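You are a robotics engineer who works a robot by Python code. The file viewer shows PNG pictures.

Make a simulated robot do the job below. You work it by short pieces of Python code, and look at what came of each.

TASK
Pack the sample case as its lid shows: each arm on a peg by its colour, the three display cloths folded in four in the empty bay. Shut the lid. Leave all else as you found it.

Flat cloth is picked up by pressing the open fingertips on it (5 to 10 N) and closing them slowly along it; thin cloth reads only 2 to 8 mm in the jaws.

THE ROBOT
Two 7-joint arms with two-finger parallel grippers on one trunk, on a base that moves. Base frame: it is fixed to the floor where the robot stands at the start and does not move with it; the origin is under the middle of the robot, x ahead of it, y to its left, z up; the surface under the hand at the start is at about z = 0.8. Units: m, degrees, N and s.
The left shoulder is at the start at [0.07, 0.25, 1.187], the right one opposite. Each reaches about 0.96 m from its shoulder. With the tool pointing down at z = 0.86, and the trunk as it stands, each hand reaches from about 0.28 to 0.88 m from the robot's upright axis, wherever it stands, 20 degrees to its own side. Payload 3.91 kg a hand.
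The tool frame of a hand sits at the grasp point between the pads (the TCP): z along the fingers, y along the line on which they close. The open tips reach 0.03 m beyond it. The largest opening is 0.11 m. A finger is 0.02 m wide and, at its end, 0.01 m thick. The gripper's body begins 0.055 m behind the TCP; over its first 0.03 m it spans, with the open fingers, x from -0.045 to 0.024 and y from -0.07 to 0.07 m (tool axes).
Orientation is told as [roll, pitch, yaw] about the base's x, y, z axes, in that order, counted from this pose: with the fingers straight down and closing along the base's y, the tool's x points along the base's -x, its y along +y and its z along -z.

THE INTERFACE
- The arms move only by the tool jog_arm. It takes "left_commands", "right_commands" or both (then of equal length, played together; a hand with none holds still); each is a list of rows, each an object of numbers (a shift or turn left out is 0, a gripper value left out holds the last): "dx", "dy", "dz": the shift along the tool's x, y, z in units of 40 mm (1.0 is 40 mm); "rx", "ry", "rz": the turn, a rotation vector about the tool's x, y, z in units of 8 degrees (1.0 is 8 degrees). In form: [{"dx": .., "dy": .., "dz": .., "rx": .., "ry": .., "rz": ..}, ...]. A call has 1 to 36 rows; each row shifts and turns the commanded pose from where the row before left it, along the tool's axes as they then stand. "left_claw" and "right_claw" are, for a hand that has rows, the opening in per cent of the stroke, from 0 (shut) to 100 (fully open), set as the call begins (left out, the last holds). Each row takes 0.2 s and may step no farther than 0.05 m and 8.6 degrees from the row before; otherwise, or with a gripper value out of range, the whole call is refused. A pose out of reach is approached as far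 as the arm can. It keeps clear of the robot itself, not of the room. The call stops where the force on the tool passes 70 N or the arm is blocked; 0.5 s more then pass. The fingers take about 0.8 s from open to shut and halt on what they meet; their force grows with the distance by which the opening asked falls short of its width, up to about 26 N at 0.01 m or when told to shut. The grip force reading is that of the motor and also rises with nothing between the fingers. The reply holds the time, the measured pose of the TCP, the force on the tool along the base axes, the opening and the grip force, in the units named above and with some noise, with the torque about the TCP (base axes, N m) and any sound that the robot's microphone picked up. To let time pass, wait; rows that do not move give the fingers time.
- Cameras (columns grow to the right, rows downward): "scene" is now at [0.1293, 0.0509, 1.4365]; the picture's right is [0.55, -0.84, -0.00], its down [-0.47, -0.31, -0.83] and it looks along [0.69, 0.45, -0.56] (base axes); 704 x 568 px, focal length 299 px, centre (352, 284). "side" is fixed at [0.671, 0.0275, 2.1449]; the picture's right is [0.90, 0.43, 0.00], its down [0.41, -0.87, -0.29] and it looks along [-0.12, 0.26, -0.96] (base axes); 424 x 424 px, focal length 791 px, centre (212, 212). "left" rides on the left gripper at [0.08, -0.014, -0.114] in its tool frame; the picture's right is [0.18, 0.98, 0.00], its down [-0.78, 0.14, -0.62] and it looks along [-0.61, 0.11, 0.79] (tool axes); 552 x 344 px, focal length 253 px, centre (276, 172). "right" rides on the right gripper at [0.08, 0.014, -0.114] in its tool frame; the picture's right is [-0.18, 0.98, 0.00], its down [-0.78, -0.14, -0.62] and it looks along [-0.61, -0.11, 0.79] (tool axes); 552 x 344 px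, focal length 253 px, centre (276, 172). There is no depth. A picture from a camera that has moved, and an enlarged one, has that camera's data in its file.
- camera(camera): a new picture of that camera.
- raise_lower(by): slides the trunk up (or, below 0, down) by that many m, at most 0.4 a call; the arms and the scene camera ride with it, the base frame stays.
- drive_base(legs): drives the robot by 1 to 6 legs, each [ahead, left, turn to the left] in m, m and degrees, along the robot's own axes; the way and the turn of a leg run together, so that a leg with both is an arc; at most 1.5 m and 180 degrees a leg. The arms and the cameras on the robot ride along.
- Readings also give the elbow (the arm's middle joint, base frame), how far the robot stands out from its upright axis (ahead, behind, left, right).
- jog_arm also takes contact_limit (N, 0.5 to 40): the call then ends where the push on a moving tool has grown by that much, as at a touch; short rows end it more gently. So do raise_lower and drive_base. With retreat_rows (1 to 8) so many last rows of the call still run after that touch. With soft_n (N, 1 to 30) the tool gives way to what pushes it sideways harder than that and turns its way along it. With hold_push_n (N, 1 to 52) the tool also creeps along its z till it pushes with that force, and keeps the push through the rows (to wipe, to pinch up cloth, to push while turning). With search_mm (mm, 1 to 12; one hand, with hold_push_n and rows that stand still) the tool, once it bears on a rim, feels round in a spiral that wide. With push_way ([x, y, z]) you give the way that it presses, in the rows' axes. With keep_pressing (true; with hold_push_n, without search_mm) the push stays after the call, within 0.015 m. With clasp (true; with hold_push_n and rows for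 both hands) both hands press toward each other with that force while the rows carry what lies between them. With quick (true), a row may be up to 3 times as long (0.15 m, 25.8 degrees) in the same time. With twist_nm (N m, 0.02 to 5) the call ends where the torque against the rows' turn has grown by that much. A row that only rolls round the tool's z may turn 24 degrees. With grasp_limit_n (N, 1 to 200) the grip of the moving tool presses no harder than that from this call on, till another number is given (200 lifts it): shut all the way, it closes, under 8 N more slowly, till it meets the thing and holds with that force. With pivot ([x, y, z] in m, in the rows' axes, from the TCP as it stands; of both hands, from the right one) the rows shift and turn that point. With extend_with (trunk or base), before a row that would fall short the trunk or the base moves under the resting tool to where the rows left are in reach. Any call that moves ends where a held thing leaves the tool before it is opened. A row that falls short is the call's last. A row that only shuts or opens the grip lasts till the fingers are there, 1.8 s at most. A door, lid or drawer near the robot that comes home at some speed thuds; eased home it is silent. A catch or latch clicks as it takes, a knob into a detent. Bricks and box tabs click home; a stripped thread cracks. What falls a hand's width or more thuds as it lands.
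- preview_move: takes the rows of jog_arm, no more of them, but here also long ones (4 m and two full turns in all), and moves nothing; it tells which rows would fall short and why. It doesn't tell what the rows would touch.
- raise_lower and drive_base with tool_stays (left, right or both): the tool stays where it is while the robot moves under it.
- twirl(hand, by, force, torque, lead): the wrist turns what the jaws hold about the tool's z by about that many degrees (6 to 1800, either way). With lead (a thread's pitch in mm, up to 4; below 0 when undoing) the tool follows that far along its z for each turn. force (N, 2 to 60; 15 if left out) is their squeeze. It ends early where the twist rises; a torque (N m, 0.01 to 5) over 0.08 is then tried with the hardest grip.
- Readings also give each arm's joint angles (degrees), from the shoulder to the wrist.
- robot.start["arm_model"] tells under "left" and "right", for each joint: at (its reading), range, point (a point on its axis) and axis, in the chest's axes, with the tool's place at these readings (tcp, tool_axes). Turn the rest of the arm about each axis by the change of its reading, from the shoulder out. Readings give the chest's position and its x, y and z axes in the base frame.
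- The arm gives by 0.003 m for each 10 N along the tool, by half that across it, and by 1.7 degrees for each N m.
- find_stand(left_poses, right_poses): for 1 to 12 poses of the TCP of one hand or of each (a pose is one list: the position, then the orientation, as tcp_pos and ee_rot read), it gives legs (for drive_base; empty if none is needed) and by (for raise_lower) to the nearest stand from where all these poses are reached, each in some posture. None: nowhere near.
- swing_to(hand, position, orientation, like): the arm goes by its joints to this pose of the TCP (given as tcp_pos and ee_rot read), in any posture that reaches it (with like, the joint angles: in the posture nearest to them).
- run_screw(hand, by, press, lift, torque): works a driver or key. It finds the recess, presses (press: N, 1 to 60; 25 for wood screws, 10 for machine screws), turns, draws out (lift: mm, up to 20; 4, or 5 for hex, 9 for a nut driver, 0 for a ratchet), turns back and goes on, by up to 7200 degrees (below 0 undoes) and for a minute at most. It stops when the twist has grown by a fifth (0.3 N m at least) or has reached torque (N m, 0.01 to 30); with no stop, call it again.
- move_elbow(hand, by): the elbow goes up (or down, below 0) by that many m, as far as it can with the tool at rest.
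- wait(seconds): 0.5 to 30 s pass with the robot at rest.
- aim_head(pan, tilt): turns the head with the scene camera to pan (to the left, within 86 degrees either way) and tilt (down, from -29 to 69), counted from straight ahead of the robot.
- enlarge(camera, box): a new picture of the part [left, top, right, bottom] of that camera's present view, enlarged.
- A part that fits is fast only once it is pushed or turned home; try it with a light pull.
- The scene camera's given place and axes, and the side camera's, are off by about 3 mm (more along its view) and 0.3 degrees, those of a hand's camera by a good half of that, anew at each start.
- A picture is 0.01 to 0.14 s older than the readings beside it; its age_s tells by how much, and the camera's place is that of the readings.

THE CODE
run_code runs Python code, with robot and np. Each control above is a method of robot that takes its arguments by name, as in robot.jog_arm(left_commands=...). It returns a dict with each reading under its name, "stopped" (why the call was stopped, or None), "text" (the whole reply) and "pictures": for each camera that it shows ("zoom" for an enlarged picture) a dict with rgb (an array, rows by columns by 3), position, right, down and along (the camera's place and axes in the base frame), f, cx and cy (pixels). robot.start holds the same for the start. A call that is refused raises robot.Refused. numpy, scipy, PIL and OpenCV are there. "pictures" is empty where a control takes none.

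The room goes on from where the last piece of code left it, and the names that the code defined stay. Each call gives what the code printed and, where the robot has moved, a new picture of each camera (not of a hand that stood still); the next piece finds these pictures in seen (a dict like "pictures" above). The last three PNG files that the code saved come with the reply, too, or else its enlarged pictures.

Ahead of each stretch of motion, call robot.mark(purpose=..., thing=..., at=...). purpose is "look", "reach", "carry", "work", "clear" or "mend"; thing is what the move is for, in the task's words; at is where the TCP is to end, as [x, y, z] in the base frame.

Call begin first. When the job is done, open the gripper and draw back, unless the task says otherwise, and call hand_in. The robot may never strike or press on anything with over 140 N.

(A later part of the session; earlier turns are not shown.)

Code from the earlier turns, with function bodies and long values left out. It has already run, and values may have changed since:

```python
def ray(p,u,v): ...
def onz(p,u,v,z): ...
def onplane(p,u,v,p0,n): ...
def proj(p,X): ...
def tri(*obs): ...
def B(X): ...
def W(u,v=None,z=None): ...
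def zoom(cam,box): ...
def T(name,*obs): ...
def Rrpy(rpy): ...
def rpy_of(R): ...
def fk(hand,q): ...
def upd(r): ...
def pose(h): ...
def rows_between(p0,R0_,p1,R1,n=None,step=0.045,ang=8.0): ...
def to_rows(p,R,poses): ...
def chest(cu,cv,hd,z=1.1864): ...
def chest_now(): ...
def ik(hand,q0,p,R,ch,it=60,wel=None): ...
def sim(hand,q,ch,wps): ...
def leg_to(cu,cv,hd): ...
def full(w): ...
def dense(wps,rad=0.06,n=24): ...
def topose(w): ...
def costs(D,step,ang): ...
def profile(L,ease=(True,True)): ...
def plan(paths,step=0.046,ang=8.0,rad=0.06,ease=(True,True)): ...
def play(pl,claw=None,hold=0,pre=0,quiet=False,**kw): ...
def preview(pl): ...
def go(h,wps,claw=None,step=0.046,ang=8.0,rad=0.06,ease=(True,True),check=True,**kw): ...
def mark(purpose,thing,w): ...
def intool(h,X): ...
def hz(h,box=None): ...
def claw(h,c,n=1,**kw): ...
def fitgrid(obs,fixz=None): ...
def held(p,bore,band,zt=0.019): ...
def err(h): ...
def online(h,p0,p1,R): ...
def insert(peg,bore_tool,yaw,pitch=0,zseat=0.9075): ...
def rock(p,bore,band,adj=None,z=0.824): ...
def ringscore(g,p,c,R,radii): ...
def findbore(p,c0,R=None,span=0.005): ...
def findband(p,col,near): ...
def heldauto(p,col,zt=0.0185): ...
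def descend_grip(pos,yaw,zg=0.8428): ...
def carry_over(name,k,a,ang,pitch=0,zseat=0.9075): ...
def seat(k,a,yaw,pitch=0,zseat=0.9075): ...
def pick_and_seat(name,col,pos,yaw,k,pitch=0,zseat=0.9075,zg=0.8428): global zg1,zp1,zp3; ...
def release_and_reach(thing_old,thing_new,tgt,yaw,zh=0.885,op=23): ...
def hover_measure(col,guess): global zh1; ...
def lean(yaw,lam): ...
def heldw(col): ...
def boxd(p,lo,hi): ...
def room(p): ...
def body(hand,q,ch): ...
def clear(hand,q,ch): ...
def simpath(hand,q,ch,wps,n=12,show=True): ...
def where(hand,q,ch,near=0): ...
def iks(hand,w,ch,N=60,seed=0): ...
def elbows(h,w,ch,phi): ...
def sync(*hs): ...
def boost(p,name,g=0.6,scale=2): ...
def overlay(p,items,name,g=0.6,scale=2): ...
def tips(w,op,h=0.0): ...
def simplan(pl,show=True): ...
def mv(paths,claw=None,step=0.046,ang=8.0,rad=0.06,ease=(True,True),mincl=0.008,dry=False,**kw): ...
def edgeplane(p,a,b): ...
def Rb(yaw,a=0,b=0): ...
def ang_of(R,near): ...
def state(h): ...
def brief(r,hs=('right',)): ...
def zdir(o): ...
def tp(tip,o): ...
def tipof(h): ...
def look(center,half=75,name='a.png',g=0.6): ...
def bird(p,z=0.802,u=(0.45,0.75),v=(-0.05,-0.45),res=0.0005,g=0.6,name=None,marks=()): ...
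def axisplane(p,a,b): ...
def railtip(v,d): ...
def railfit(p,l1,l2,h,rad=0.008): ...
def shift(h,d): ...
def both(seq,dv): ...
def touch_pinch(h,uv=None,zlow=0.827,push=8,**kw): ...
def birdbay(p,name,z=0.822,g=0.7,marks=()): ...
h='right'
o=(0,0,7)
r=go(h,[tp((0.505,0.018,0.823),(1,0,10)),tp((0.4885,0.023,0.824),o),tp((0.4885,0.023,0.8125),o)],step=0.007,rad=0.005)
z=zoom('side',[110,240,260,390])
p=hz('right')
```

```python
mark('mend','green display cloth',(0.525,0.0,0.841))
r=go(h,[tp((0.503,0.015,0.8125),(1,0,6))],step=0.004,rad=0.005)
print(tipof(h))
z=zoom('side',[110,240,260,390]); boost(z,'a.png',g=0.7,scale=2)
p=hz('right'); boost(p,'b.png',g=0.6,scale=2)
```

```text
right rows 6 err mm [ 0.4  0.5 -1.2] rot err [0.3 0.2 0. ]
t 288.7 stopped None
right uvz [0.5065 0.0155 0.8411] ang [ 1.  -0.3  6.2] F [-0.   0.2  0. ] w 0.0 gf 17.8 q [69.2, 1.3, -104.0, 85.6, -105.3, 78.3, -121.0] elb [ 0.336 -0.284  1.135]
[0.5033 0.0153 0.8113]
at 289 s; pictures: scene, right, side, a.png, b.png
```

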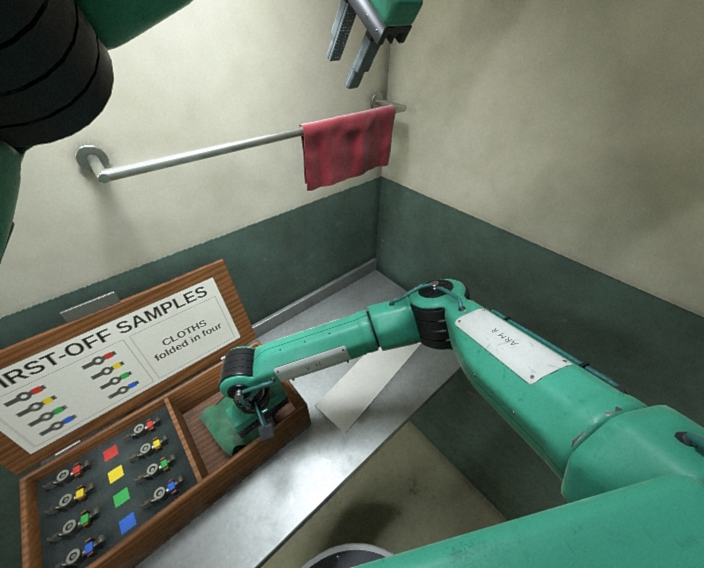

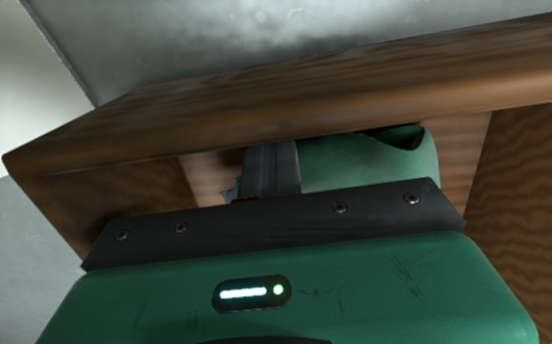

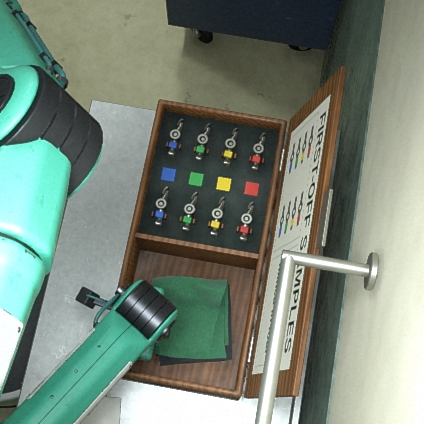

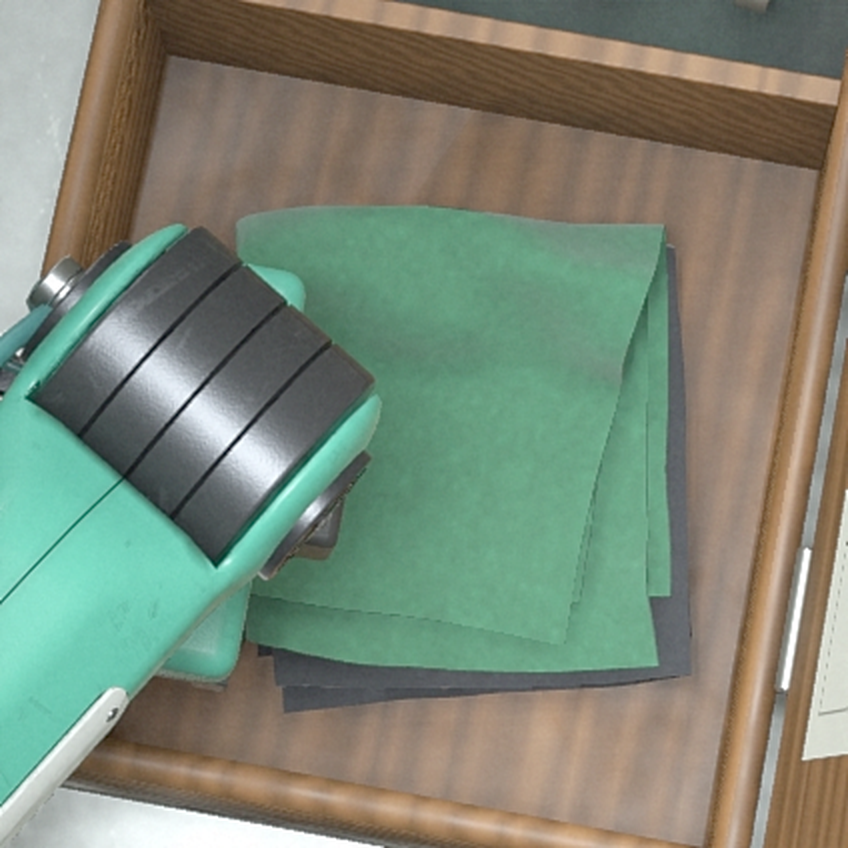

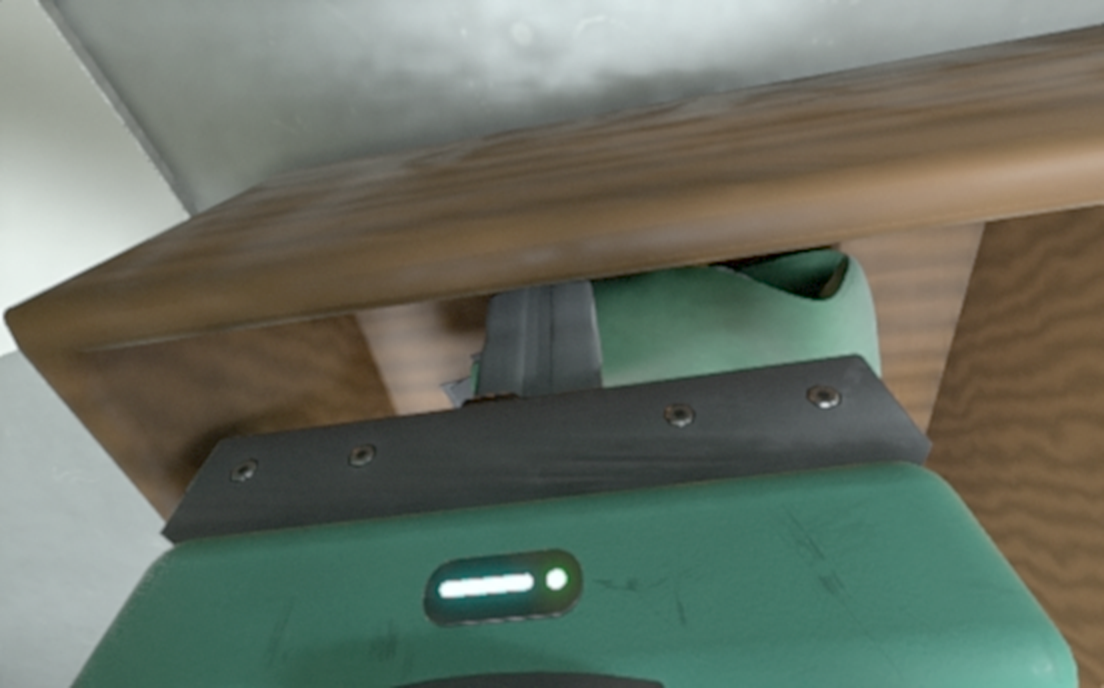

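```python
look((0.52,0.02,0.82),half=32,name='a.png')
z=zoom('side',[135,320,185,375]); boost(z,'b.png',g=0.6,scale=2)
p=hz('right',[200,100,380,212]); boost(p,'c.png',g=0.5,scale=2)
```

```text
at 289 s; pictures: a.png, b.png, c.png
```

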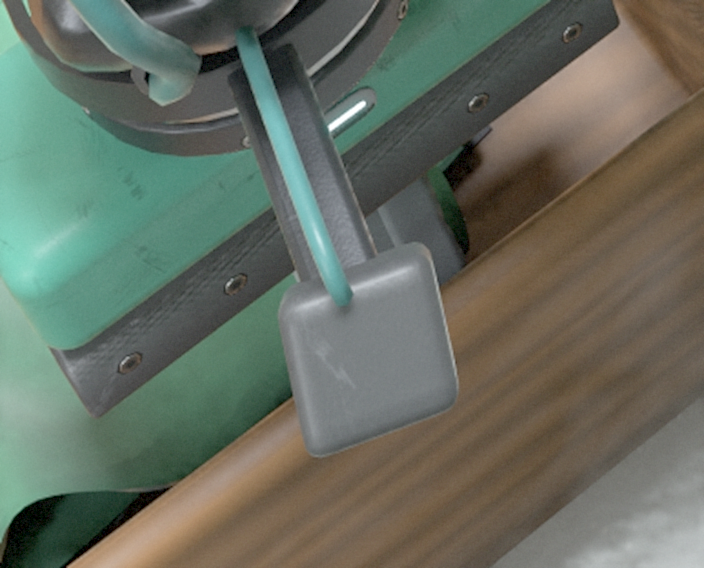

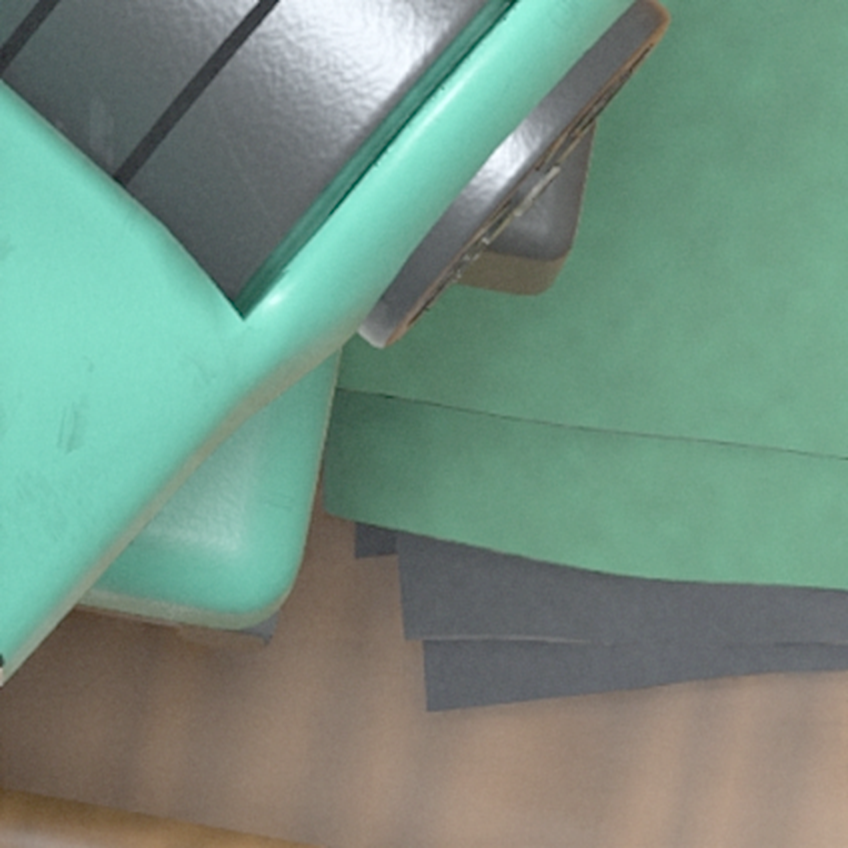

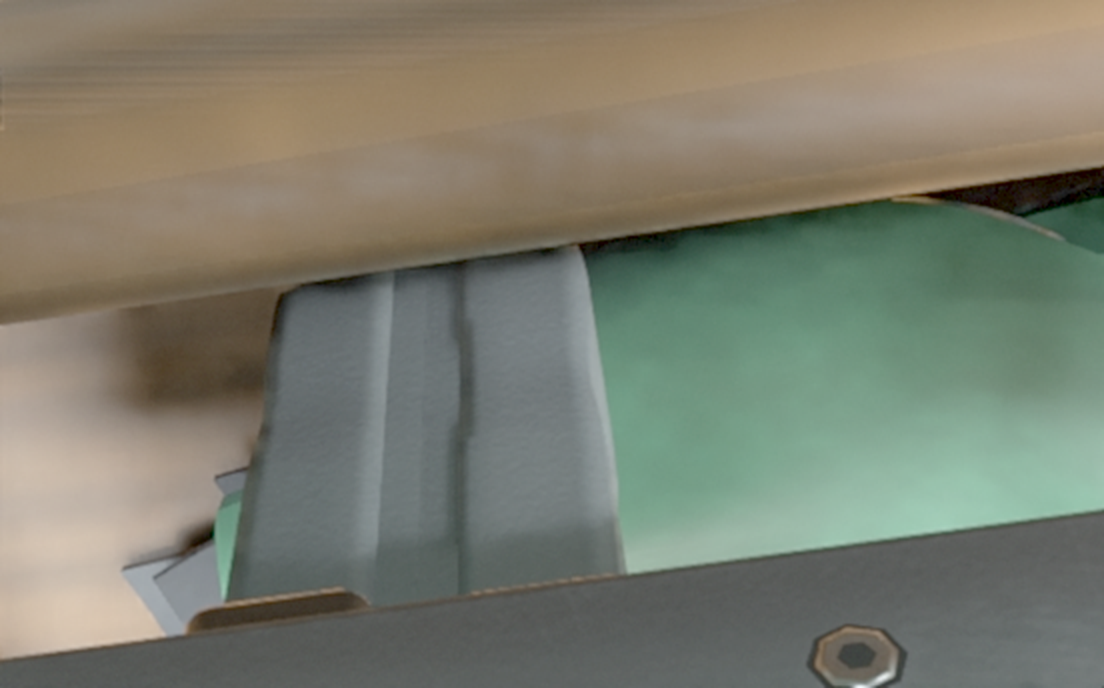

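```python
mark('mend','green display cloth',(0.562,0.034,0.85))
sync(h)
o=(0,0,0)
r=go(h,[tp((0.499,0.017,0.815),(1,0,6)),tp((0.503,0.019,0.834),(0,0,5)),tp((0.558,0.036,0.834),o),tp((0.560,0.035,0.8215),o)],step=0.012,rad=0.008,hold=3)
print(tipof(h),r['right_wrist_force'])
z=zoom('side',[110,240,260,390]); boost(z,'a.png',g=0.7,scale=2)
p=hz('right'); boost(p,'b.png',g=0.6,scale=2)
birdbay(p,'c.png',z=0.818)
```

```text
right rows 12 err mm [-0.1  0.1  0.1] rot err [-0.3  0.1  0. ]
t 291.3 stopped None
right uvz [0.5599 0.0351 0.8516] ang [-0.   0.3  0.1] F [-0.  -0.1  0.5] w 0.0 gf 17.8 q [70.2, -3.3, -102.8, 78.6, -107.7, 75.3, -122.0] elb [ 0.352 -0.256  1.143]
[0.5599 0.0352 0.8216] [0.0, -0.1, 0.5]
at 291 s; pictures: scene, right, side, a.png, b.png, c.png
```

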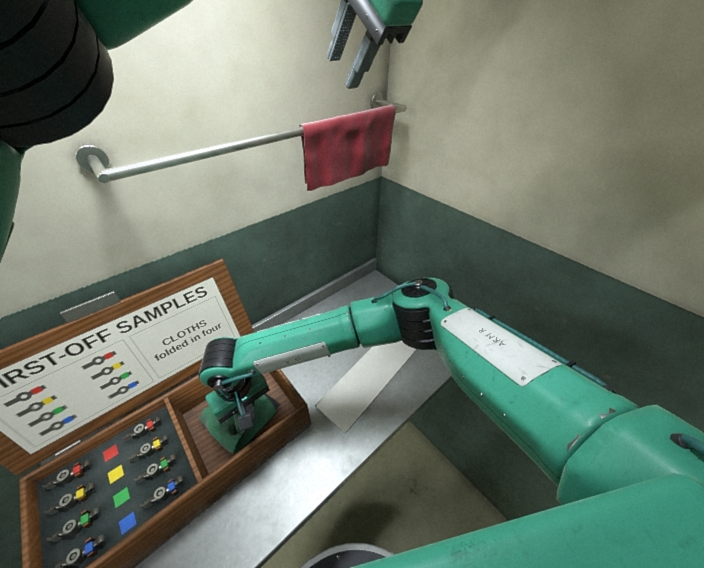

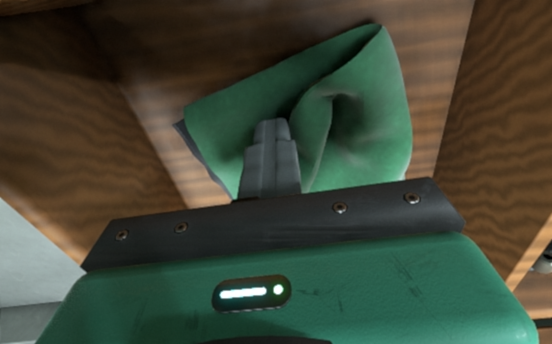

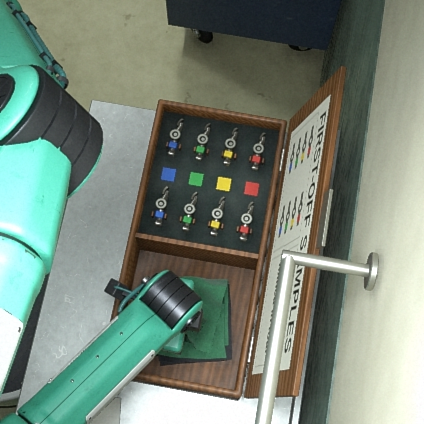

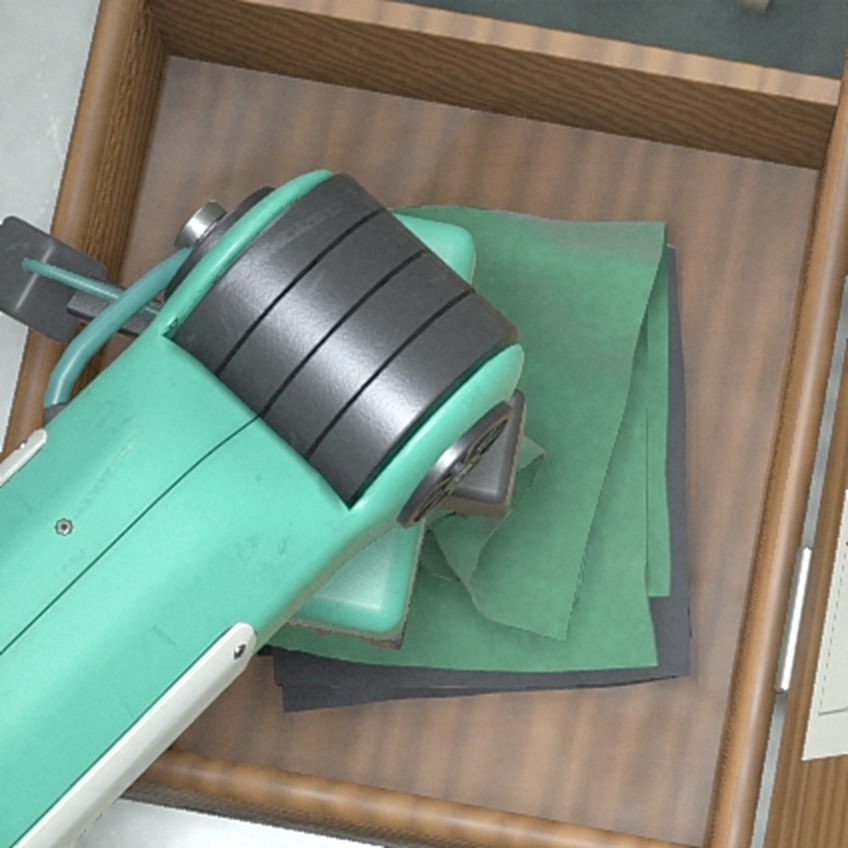

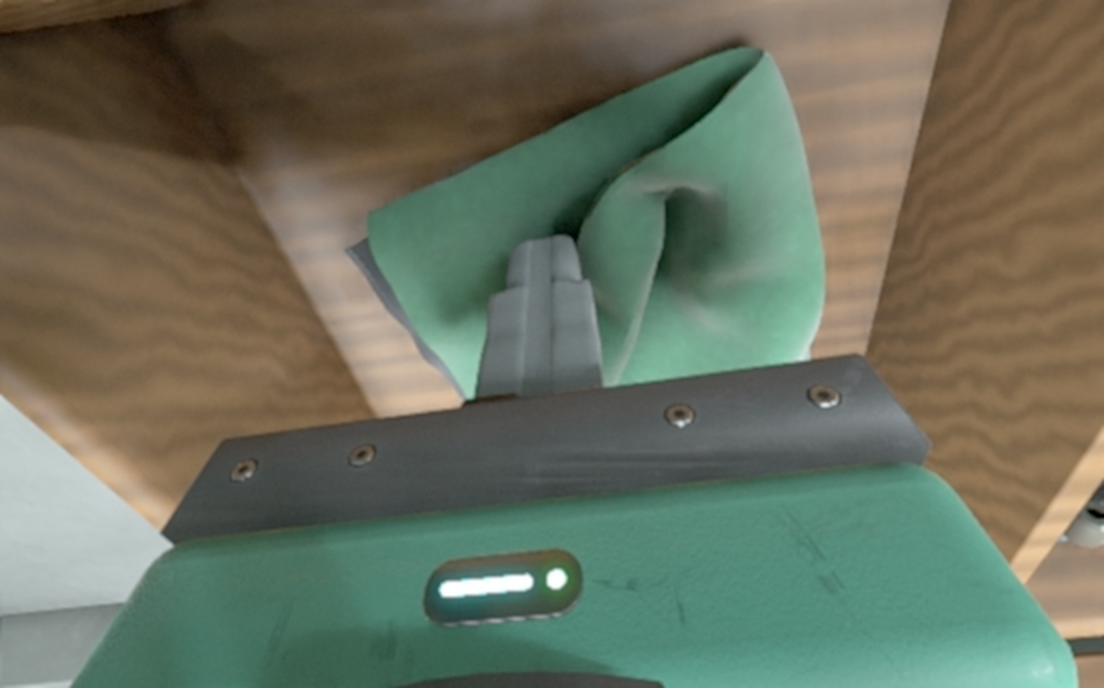

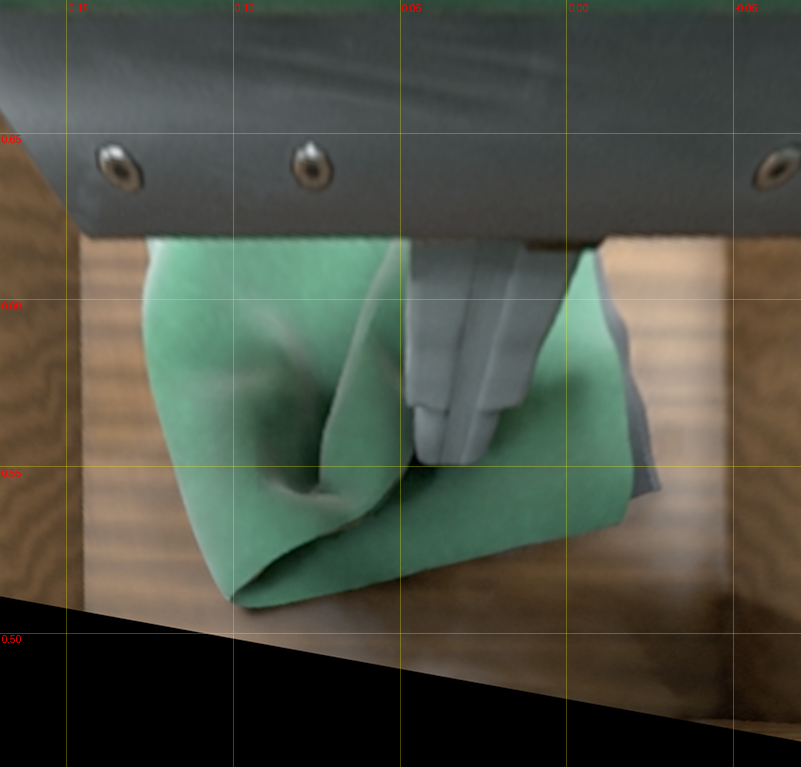

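```python
look((0.56,0.04,0.83),half=32,name='a.png')
z=zoom('side',[170,300,230,365]); boost(z,'b.png',g=0.6,scale=2)
p=hz('right',[210,60,390,210]); boost(p,'c.png',g=0.5,scale=2)
```

```text
at 291 s; pictures: a.png, b.png, c.png
```

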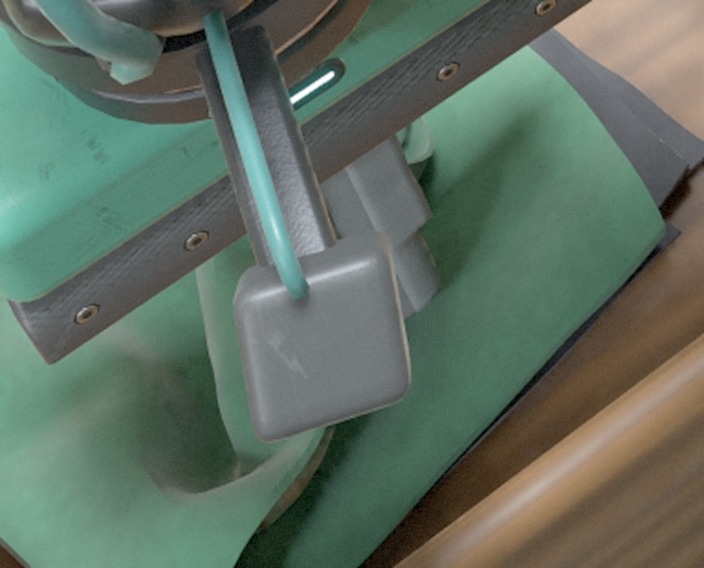

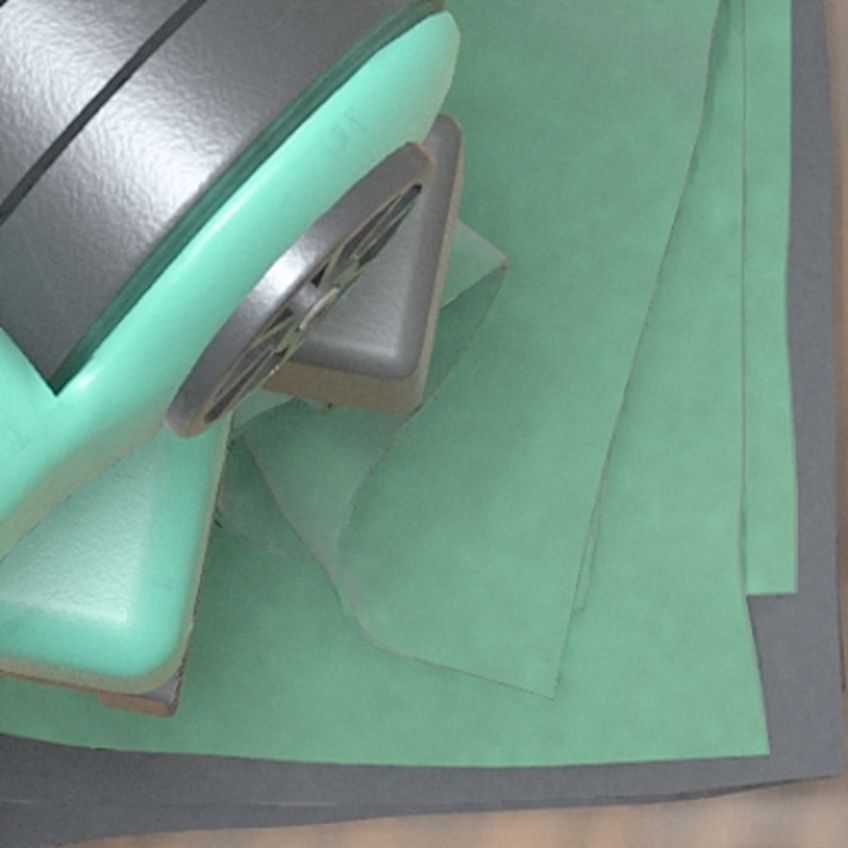

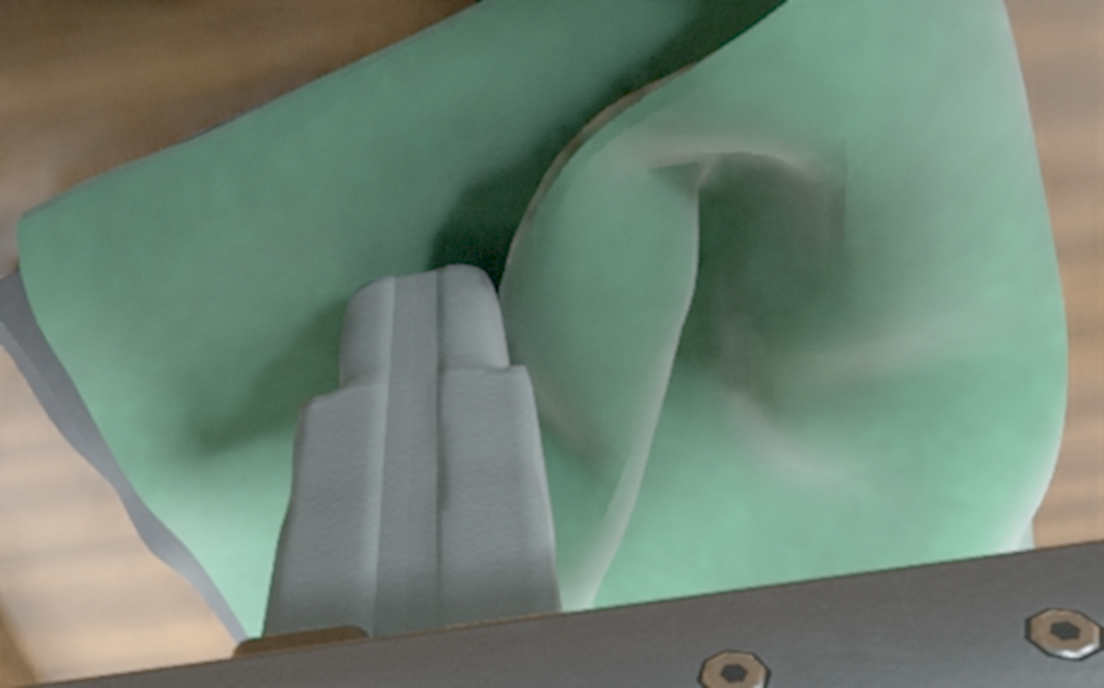

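```python
mark('mend','green display cloth',(0.535,0.008,0.852))
r=go(h,[tp((0.540,0.014,0.8218),o)],step=0.005,rad=0.008)
print(tipof(h),r['right_wrist_force'])
z=zoom('side',[110,240,260,390]); boost(z,'a.png',g=0.7,scale=2)
p=hz('right'); boost(p,'b.png',g=0.6,scale=2)
look((0.56,0.04,0.83),half=40,name='c.png')
```

```text
right rows 8 err mm [-0.1 -0.6 -1. ] rot err [-0.3  0.1  0. ]
t 293.2 stopped None
right uvz [0.5399 0.0134 0.8508] ang [-0.   0.3  0.1] F [0.1 0.1 0.1] w 0.0 gf 18.3 q [70.6, 0.8, -103.5, 84.1, -108.5, 74.9, -120.4] elb [ 0.341 -0.283  1.145]
[0.5398 0.0136 0.8208] [0.1, 0.1, 0.1]
at 294 s; pictures: scene, right, side, a.png, b.png, c.png
```

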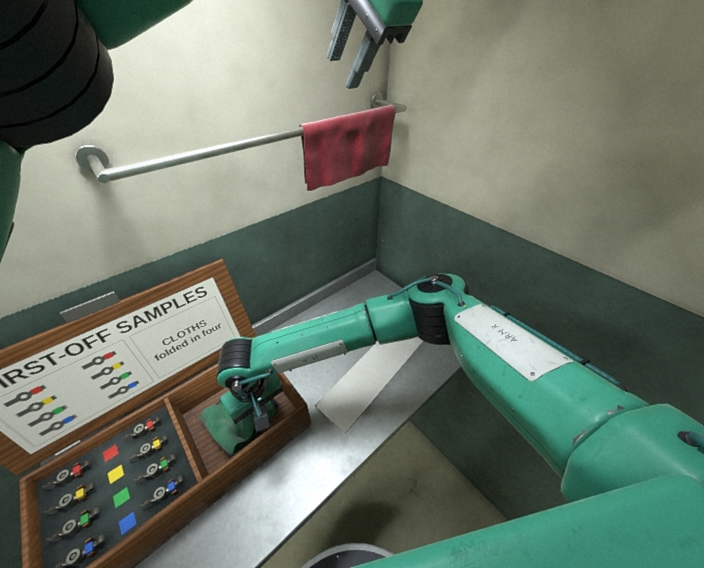

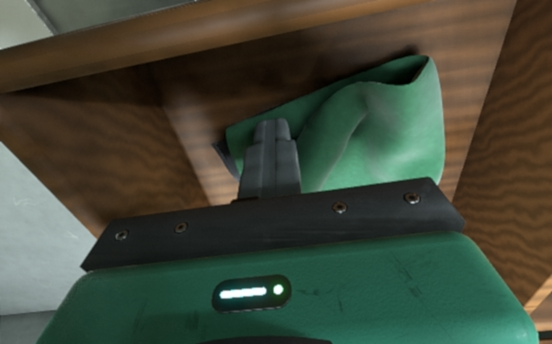

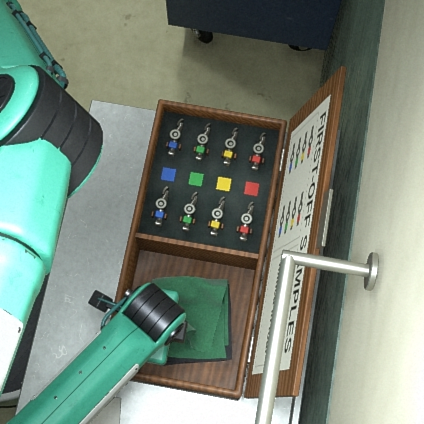

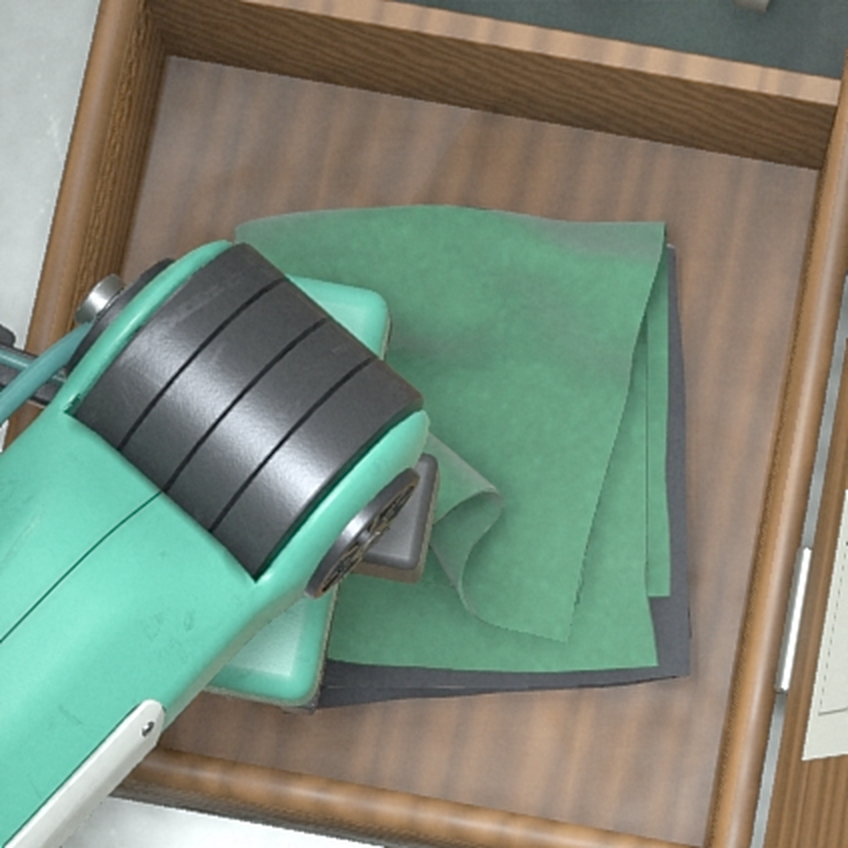

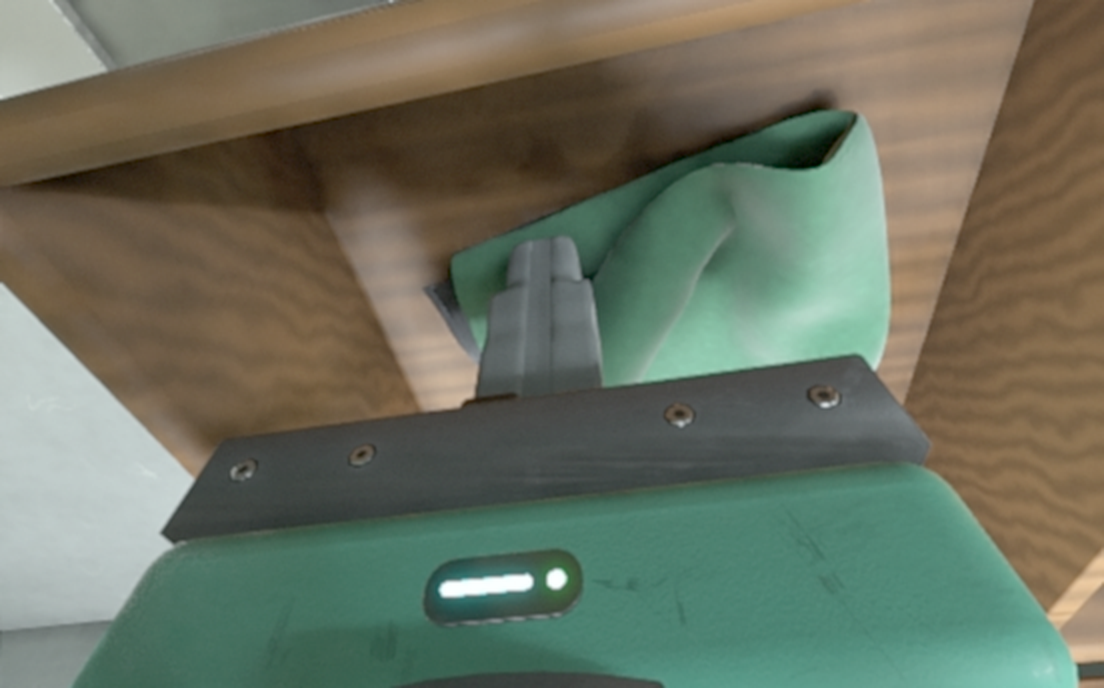

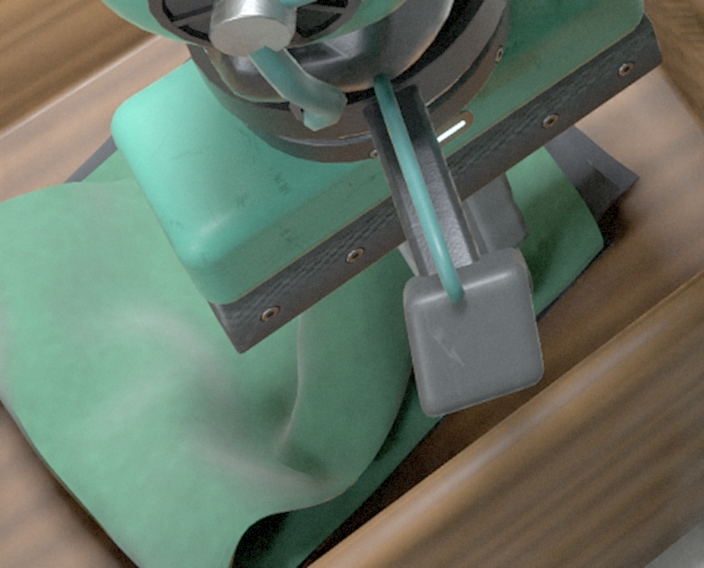

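```python
mark('mend','green display cloth',(0.521,-0.004,0.852))
r=go(h,[tp((0.521,-0.004,0.8225),o)],step=0.005,rad=0.008)
print(tipof(h),r['right_wrist_force'])
z=zoom('side',[110,240,260,390]); boost(z,'a.png',g=0.7,scale=2)
p=hz('right'); boost(p,'b.png',g=0.6,scale=2)
look((0.55,0.03,0.83),half=40,name='c.png')
```

```text
right rows 7 err mm [ 0.2 -0.3 -0.7] rot err [-0.3  0.1  0. ]
t 295.2 stopped None
right uvz [ 0.5212 -0.0043  0.8518] ang [-0.   0.3  0.1] F [0.2 0.  0. ] w 0.0 gf 17.9 q [70.4, 4.5, -103.3, 88.9, -109.9, 75.4, -119.2] elb [ 0.328 -0.305  1.143]
[ 0.5211 -0.0041  0.8218] [0.2, 0.1, 0.0]
at 295 s; pictures: scene, right, side, a.png, b.png, c.png
```

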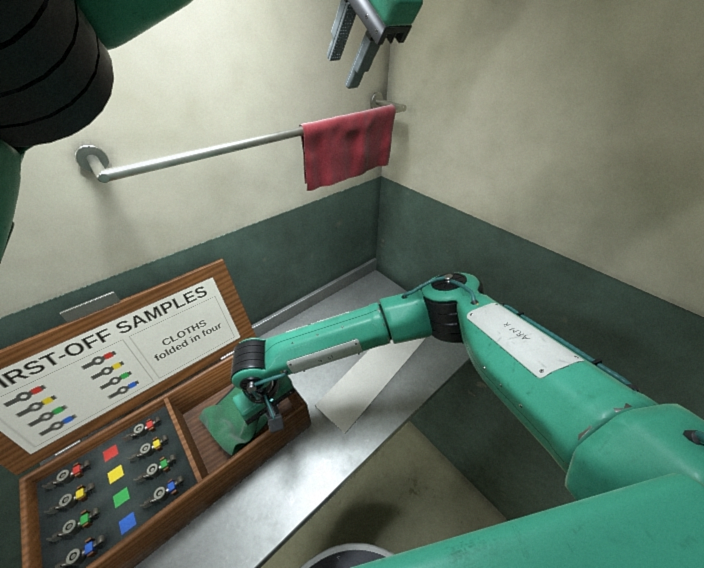

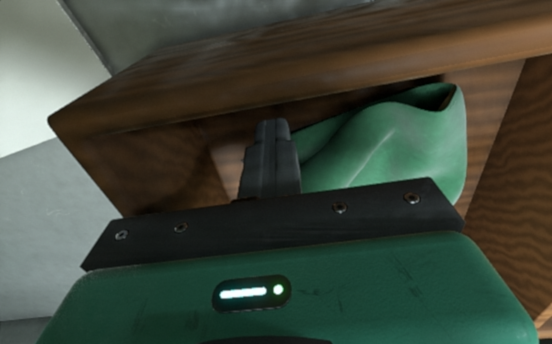

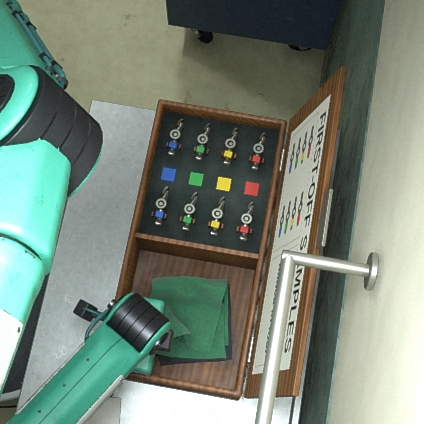

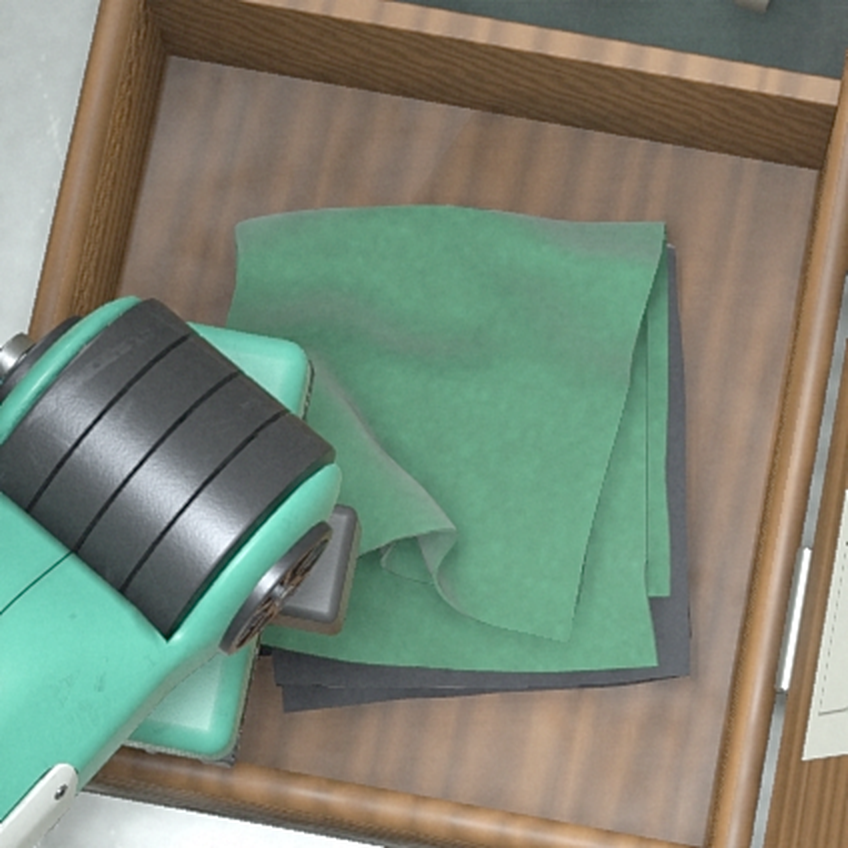

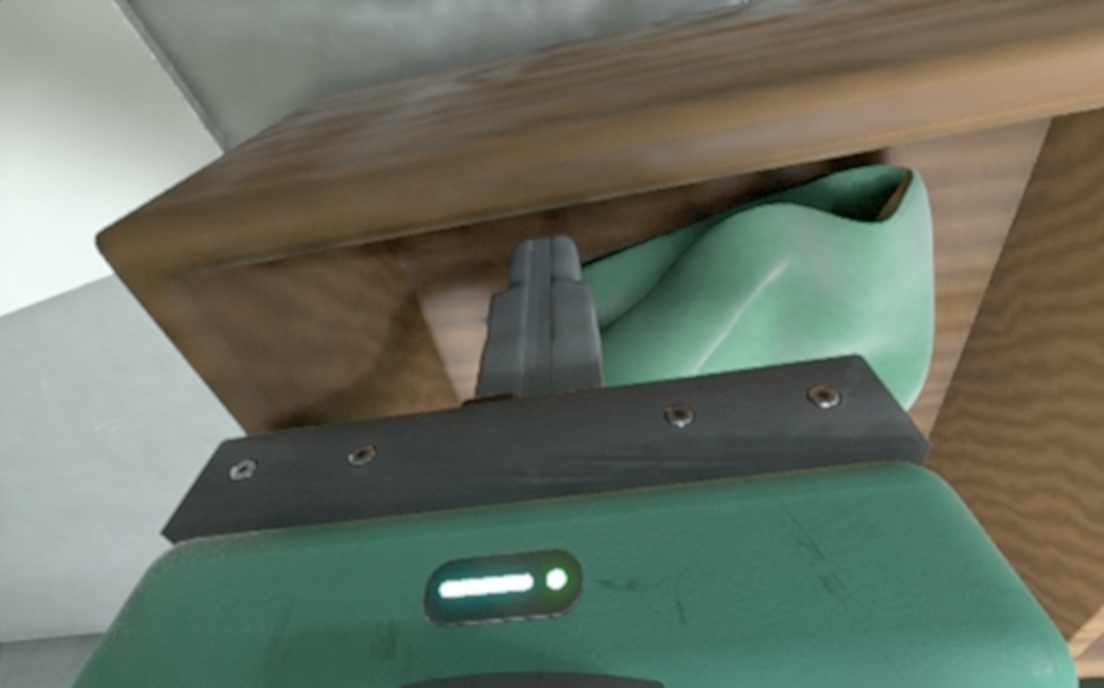

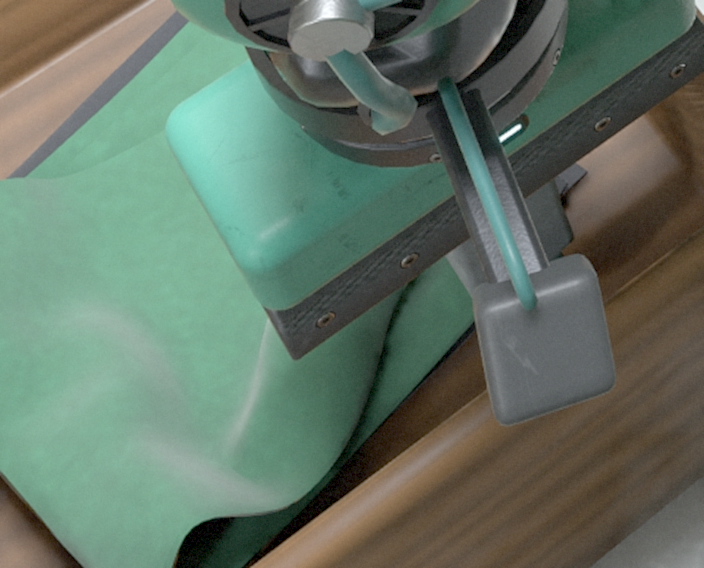

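```python
zS=zoom('side',[110,240,260,390])
for nm,(x,y,zz) in dict(C=(664,224,0.825),ridgeR=(455,528,0.843),ridgeL=(312,357,0.835),baseR=(465,612,0.82),L1=(568,640,0.82),L3=(657,665,0.818),L4=(670,597,0.817),spineF=(238,224,0.83)).items():
    print(nm, B(onz(zS,x/2,y/2,zz)))
mark('mend','green display cloth',(0.575,0.028,0.895))
r=go(h,[tp((0.517,-0.004,0.835),(0,0,1)),tp((0.522,0.0,0.862),(-6,0,0))],step=0.016,rad=0.01,ease=(True,False),quiet=True)
r=go(h,[tp((0.572,0.030,0.868),(-40,0,0))],claw=42,step=0.02,rad=0.01,ease=(False,True))
z=zoom('side',[110,240,260,390]); boost(z,'a.png',g=0.7,scale=2)
p=hz('right'); boost(p,'b.png',g=0.6,scale=2)
zc=look((0.56,0.04,0.83),half=40,name='c.png')
```

```text
C [0.6312 0.1304 0.825 ]
ridgeR [0.588 0.027 0.843]
ridgeL [0.5363 0.0697 0.835 ]
baseR [0.5944 0.0064 0.82  ]
L1 [0.6257 0.004  0.82  ]
L3 [0.6527 0.0019 0.818 ]
L4 [0.6529 0.0222 0.817 ]
spineF [0.506  0.1058 0.83  ]
right rows 5 err mm [-0.  -0.7 -0.8] rot err [-0.1  0.1  0.3]
t 297.8 stopped None
right uvz [0.572  0.0293 0.8972] ang [-40.3   0.1   0. ] F [ 0.  -0.2 -0.5] w 0.046 gf 0.1 q [71.2, -2.3, -96.7, 80.4, -108.0, 81.3, -82.9] elb [ 0.352 -0.264  1.151]
at 298 s; pictures: scene, right, side, a.png, b.png, c.png
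```

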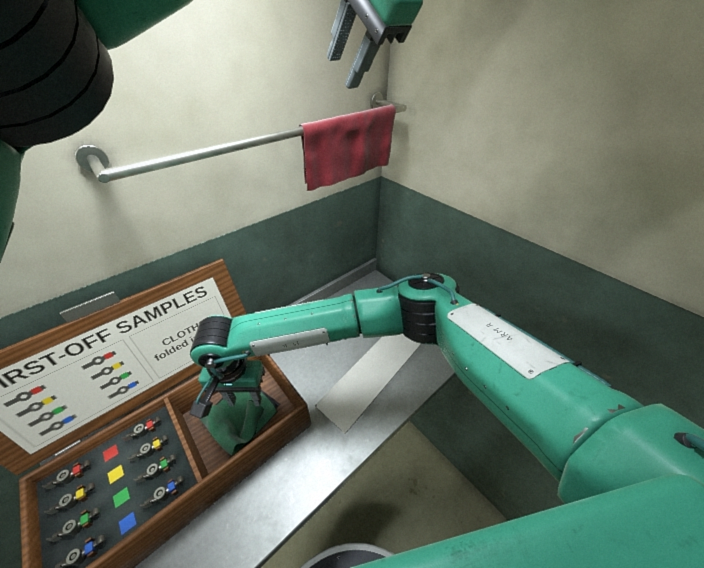

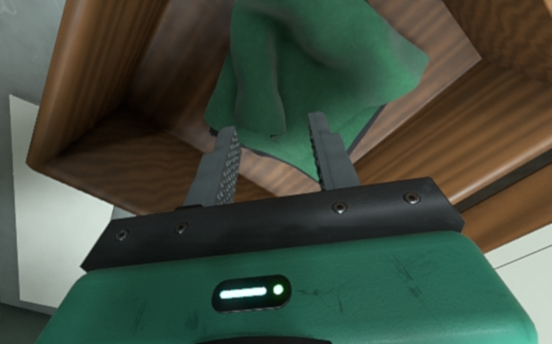

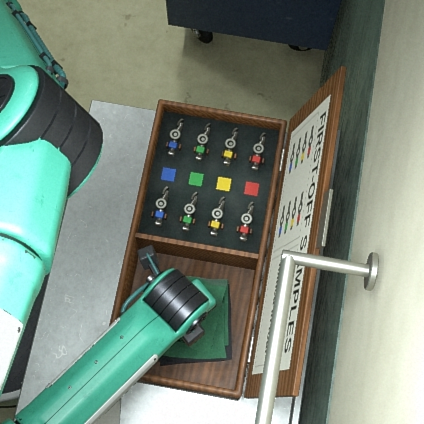

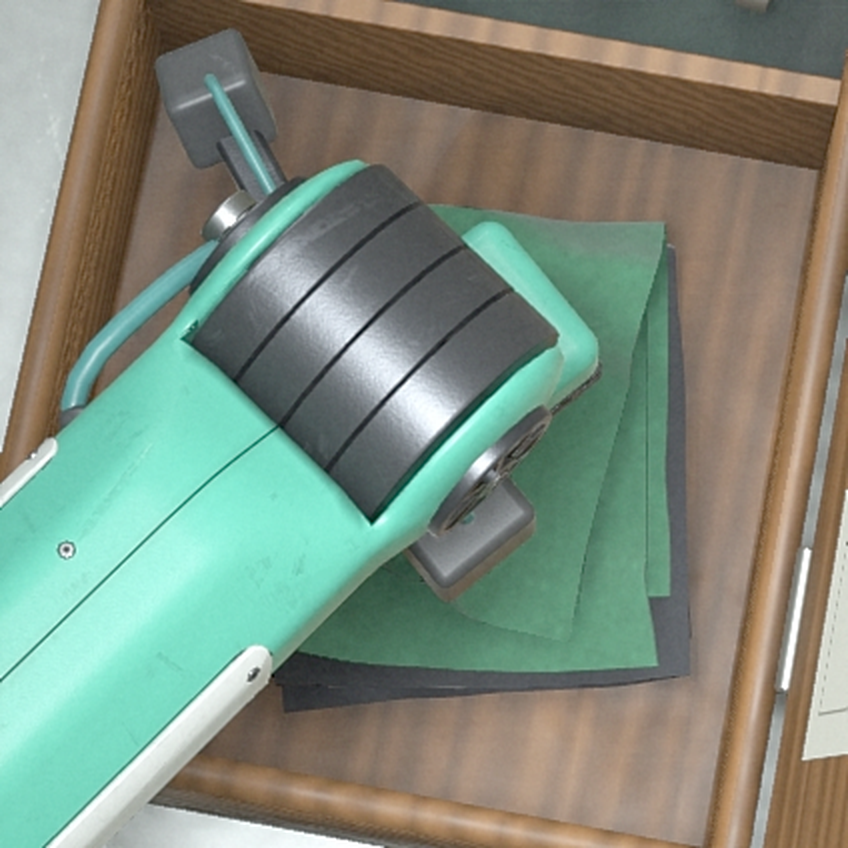

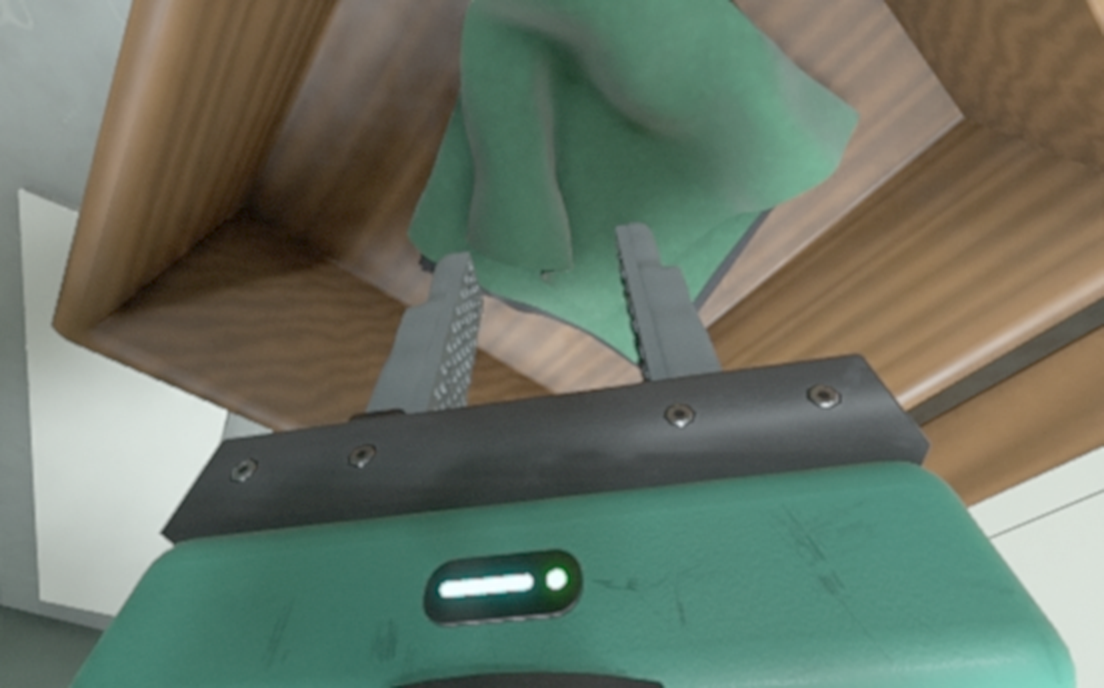

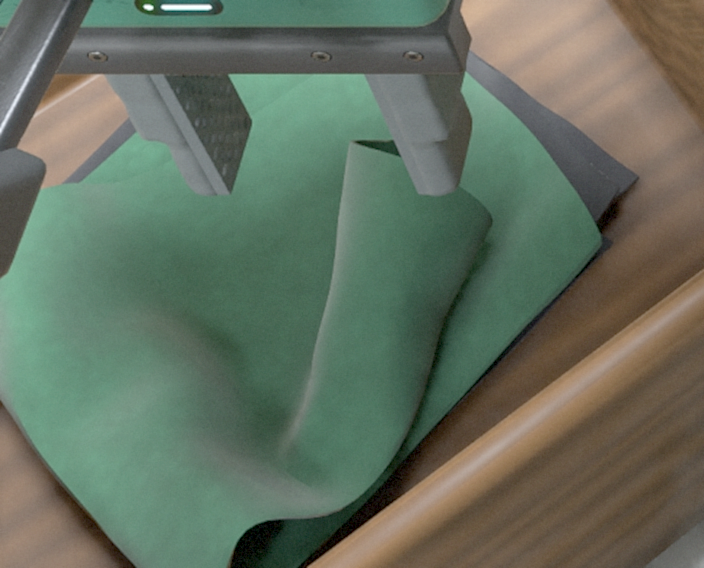

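```python
T('ridgeR',(zS,455/2,528/2),(p,571/2,266/2),(zc,350,142))
T('flapedge',(p,470/2,245/2),(zc,492,215))
T('L3front',(p,408/2,235/2),(zc,602,242))
T('ridgeL',(p,552/2,55/2),(zc,285,452))
T('C',(zS,332,112),(p,860/2,118/2))
pz=hz('right',[200,60,340,170]); boost(pz,'a.png',g=0.55,scale=2)
zc2=look((0.565,0.03,0.83),half=22,name='b.png')
boost({'rgb':zS['rgb'][230:330,150:270]},'c.png',g=0.7,scale=7)
```

```text
ridgeR [0.5617 0.1735 0.8442] [0.5873 0.0253 0.8442] [0.0017 0.0013 0.0018]
flapedge [0.5352 0.143  0.8298] [0.5539 0.0025 0.8298] [0.0009 0.0009]
L3front [0.5212 0.1189 0.8168] [ 0.5344 -0.0172  0.8168] [0.0002 0.0002]
ridgeL [0.5031 0.2064 0.8168] [0.539  0.072  0.8168] [0.0004 0.0004]
C [0.5782 0.2832 0.8287] [0.6311 0.1272 0.8287] [0.0024 0.0024]
at 298 s; pictures: a.png, b.png, c.png
```

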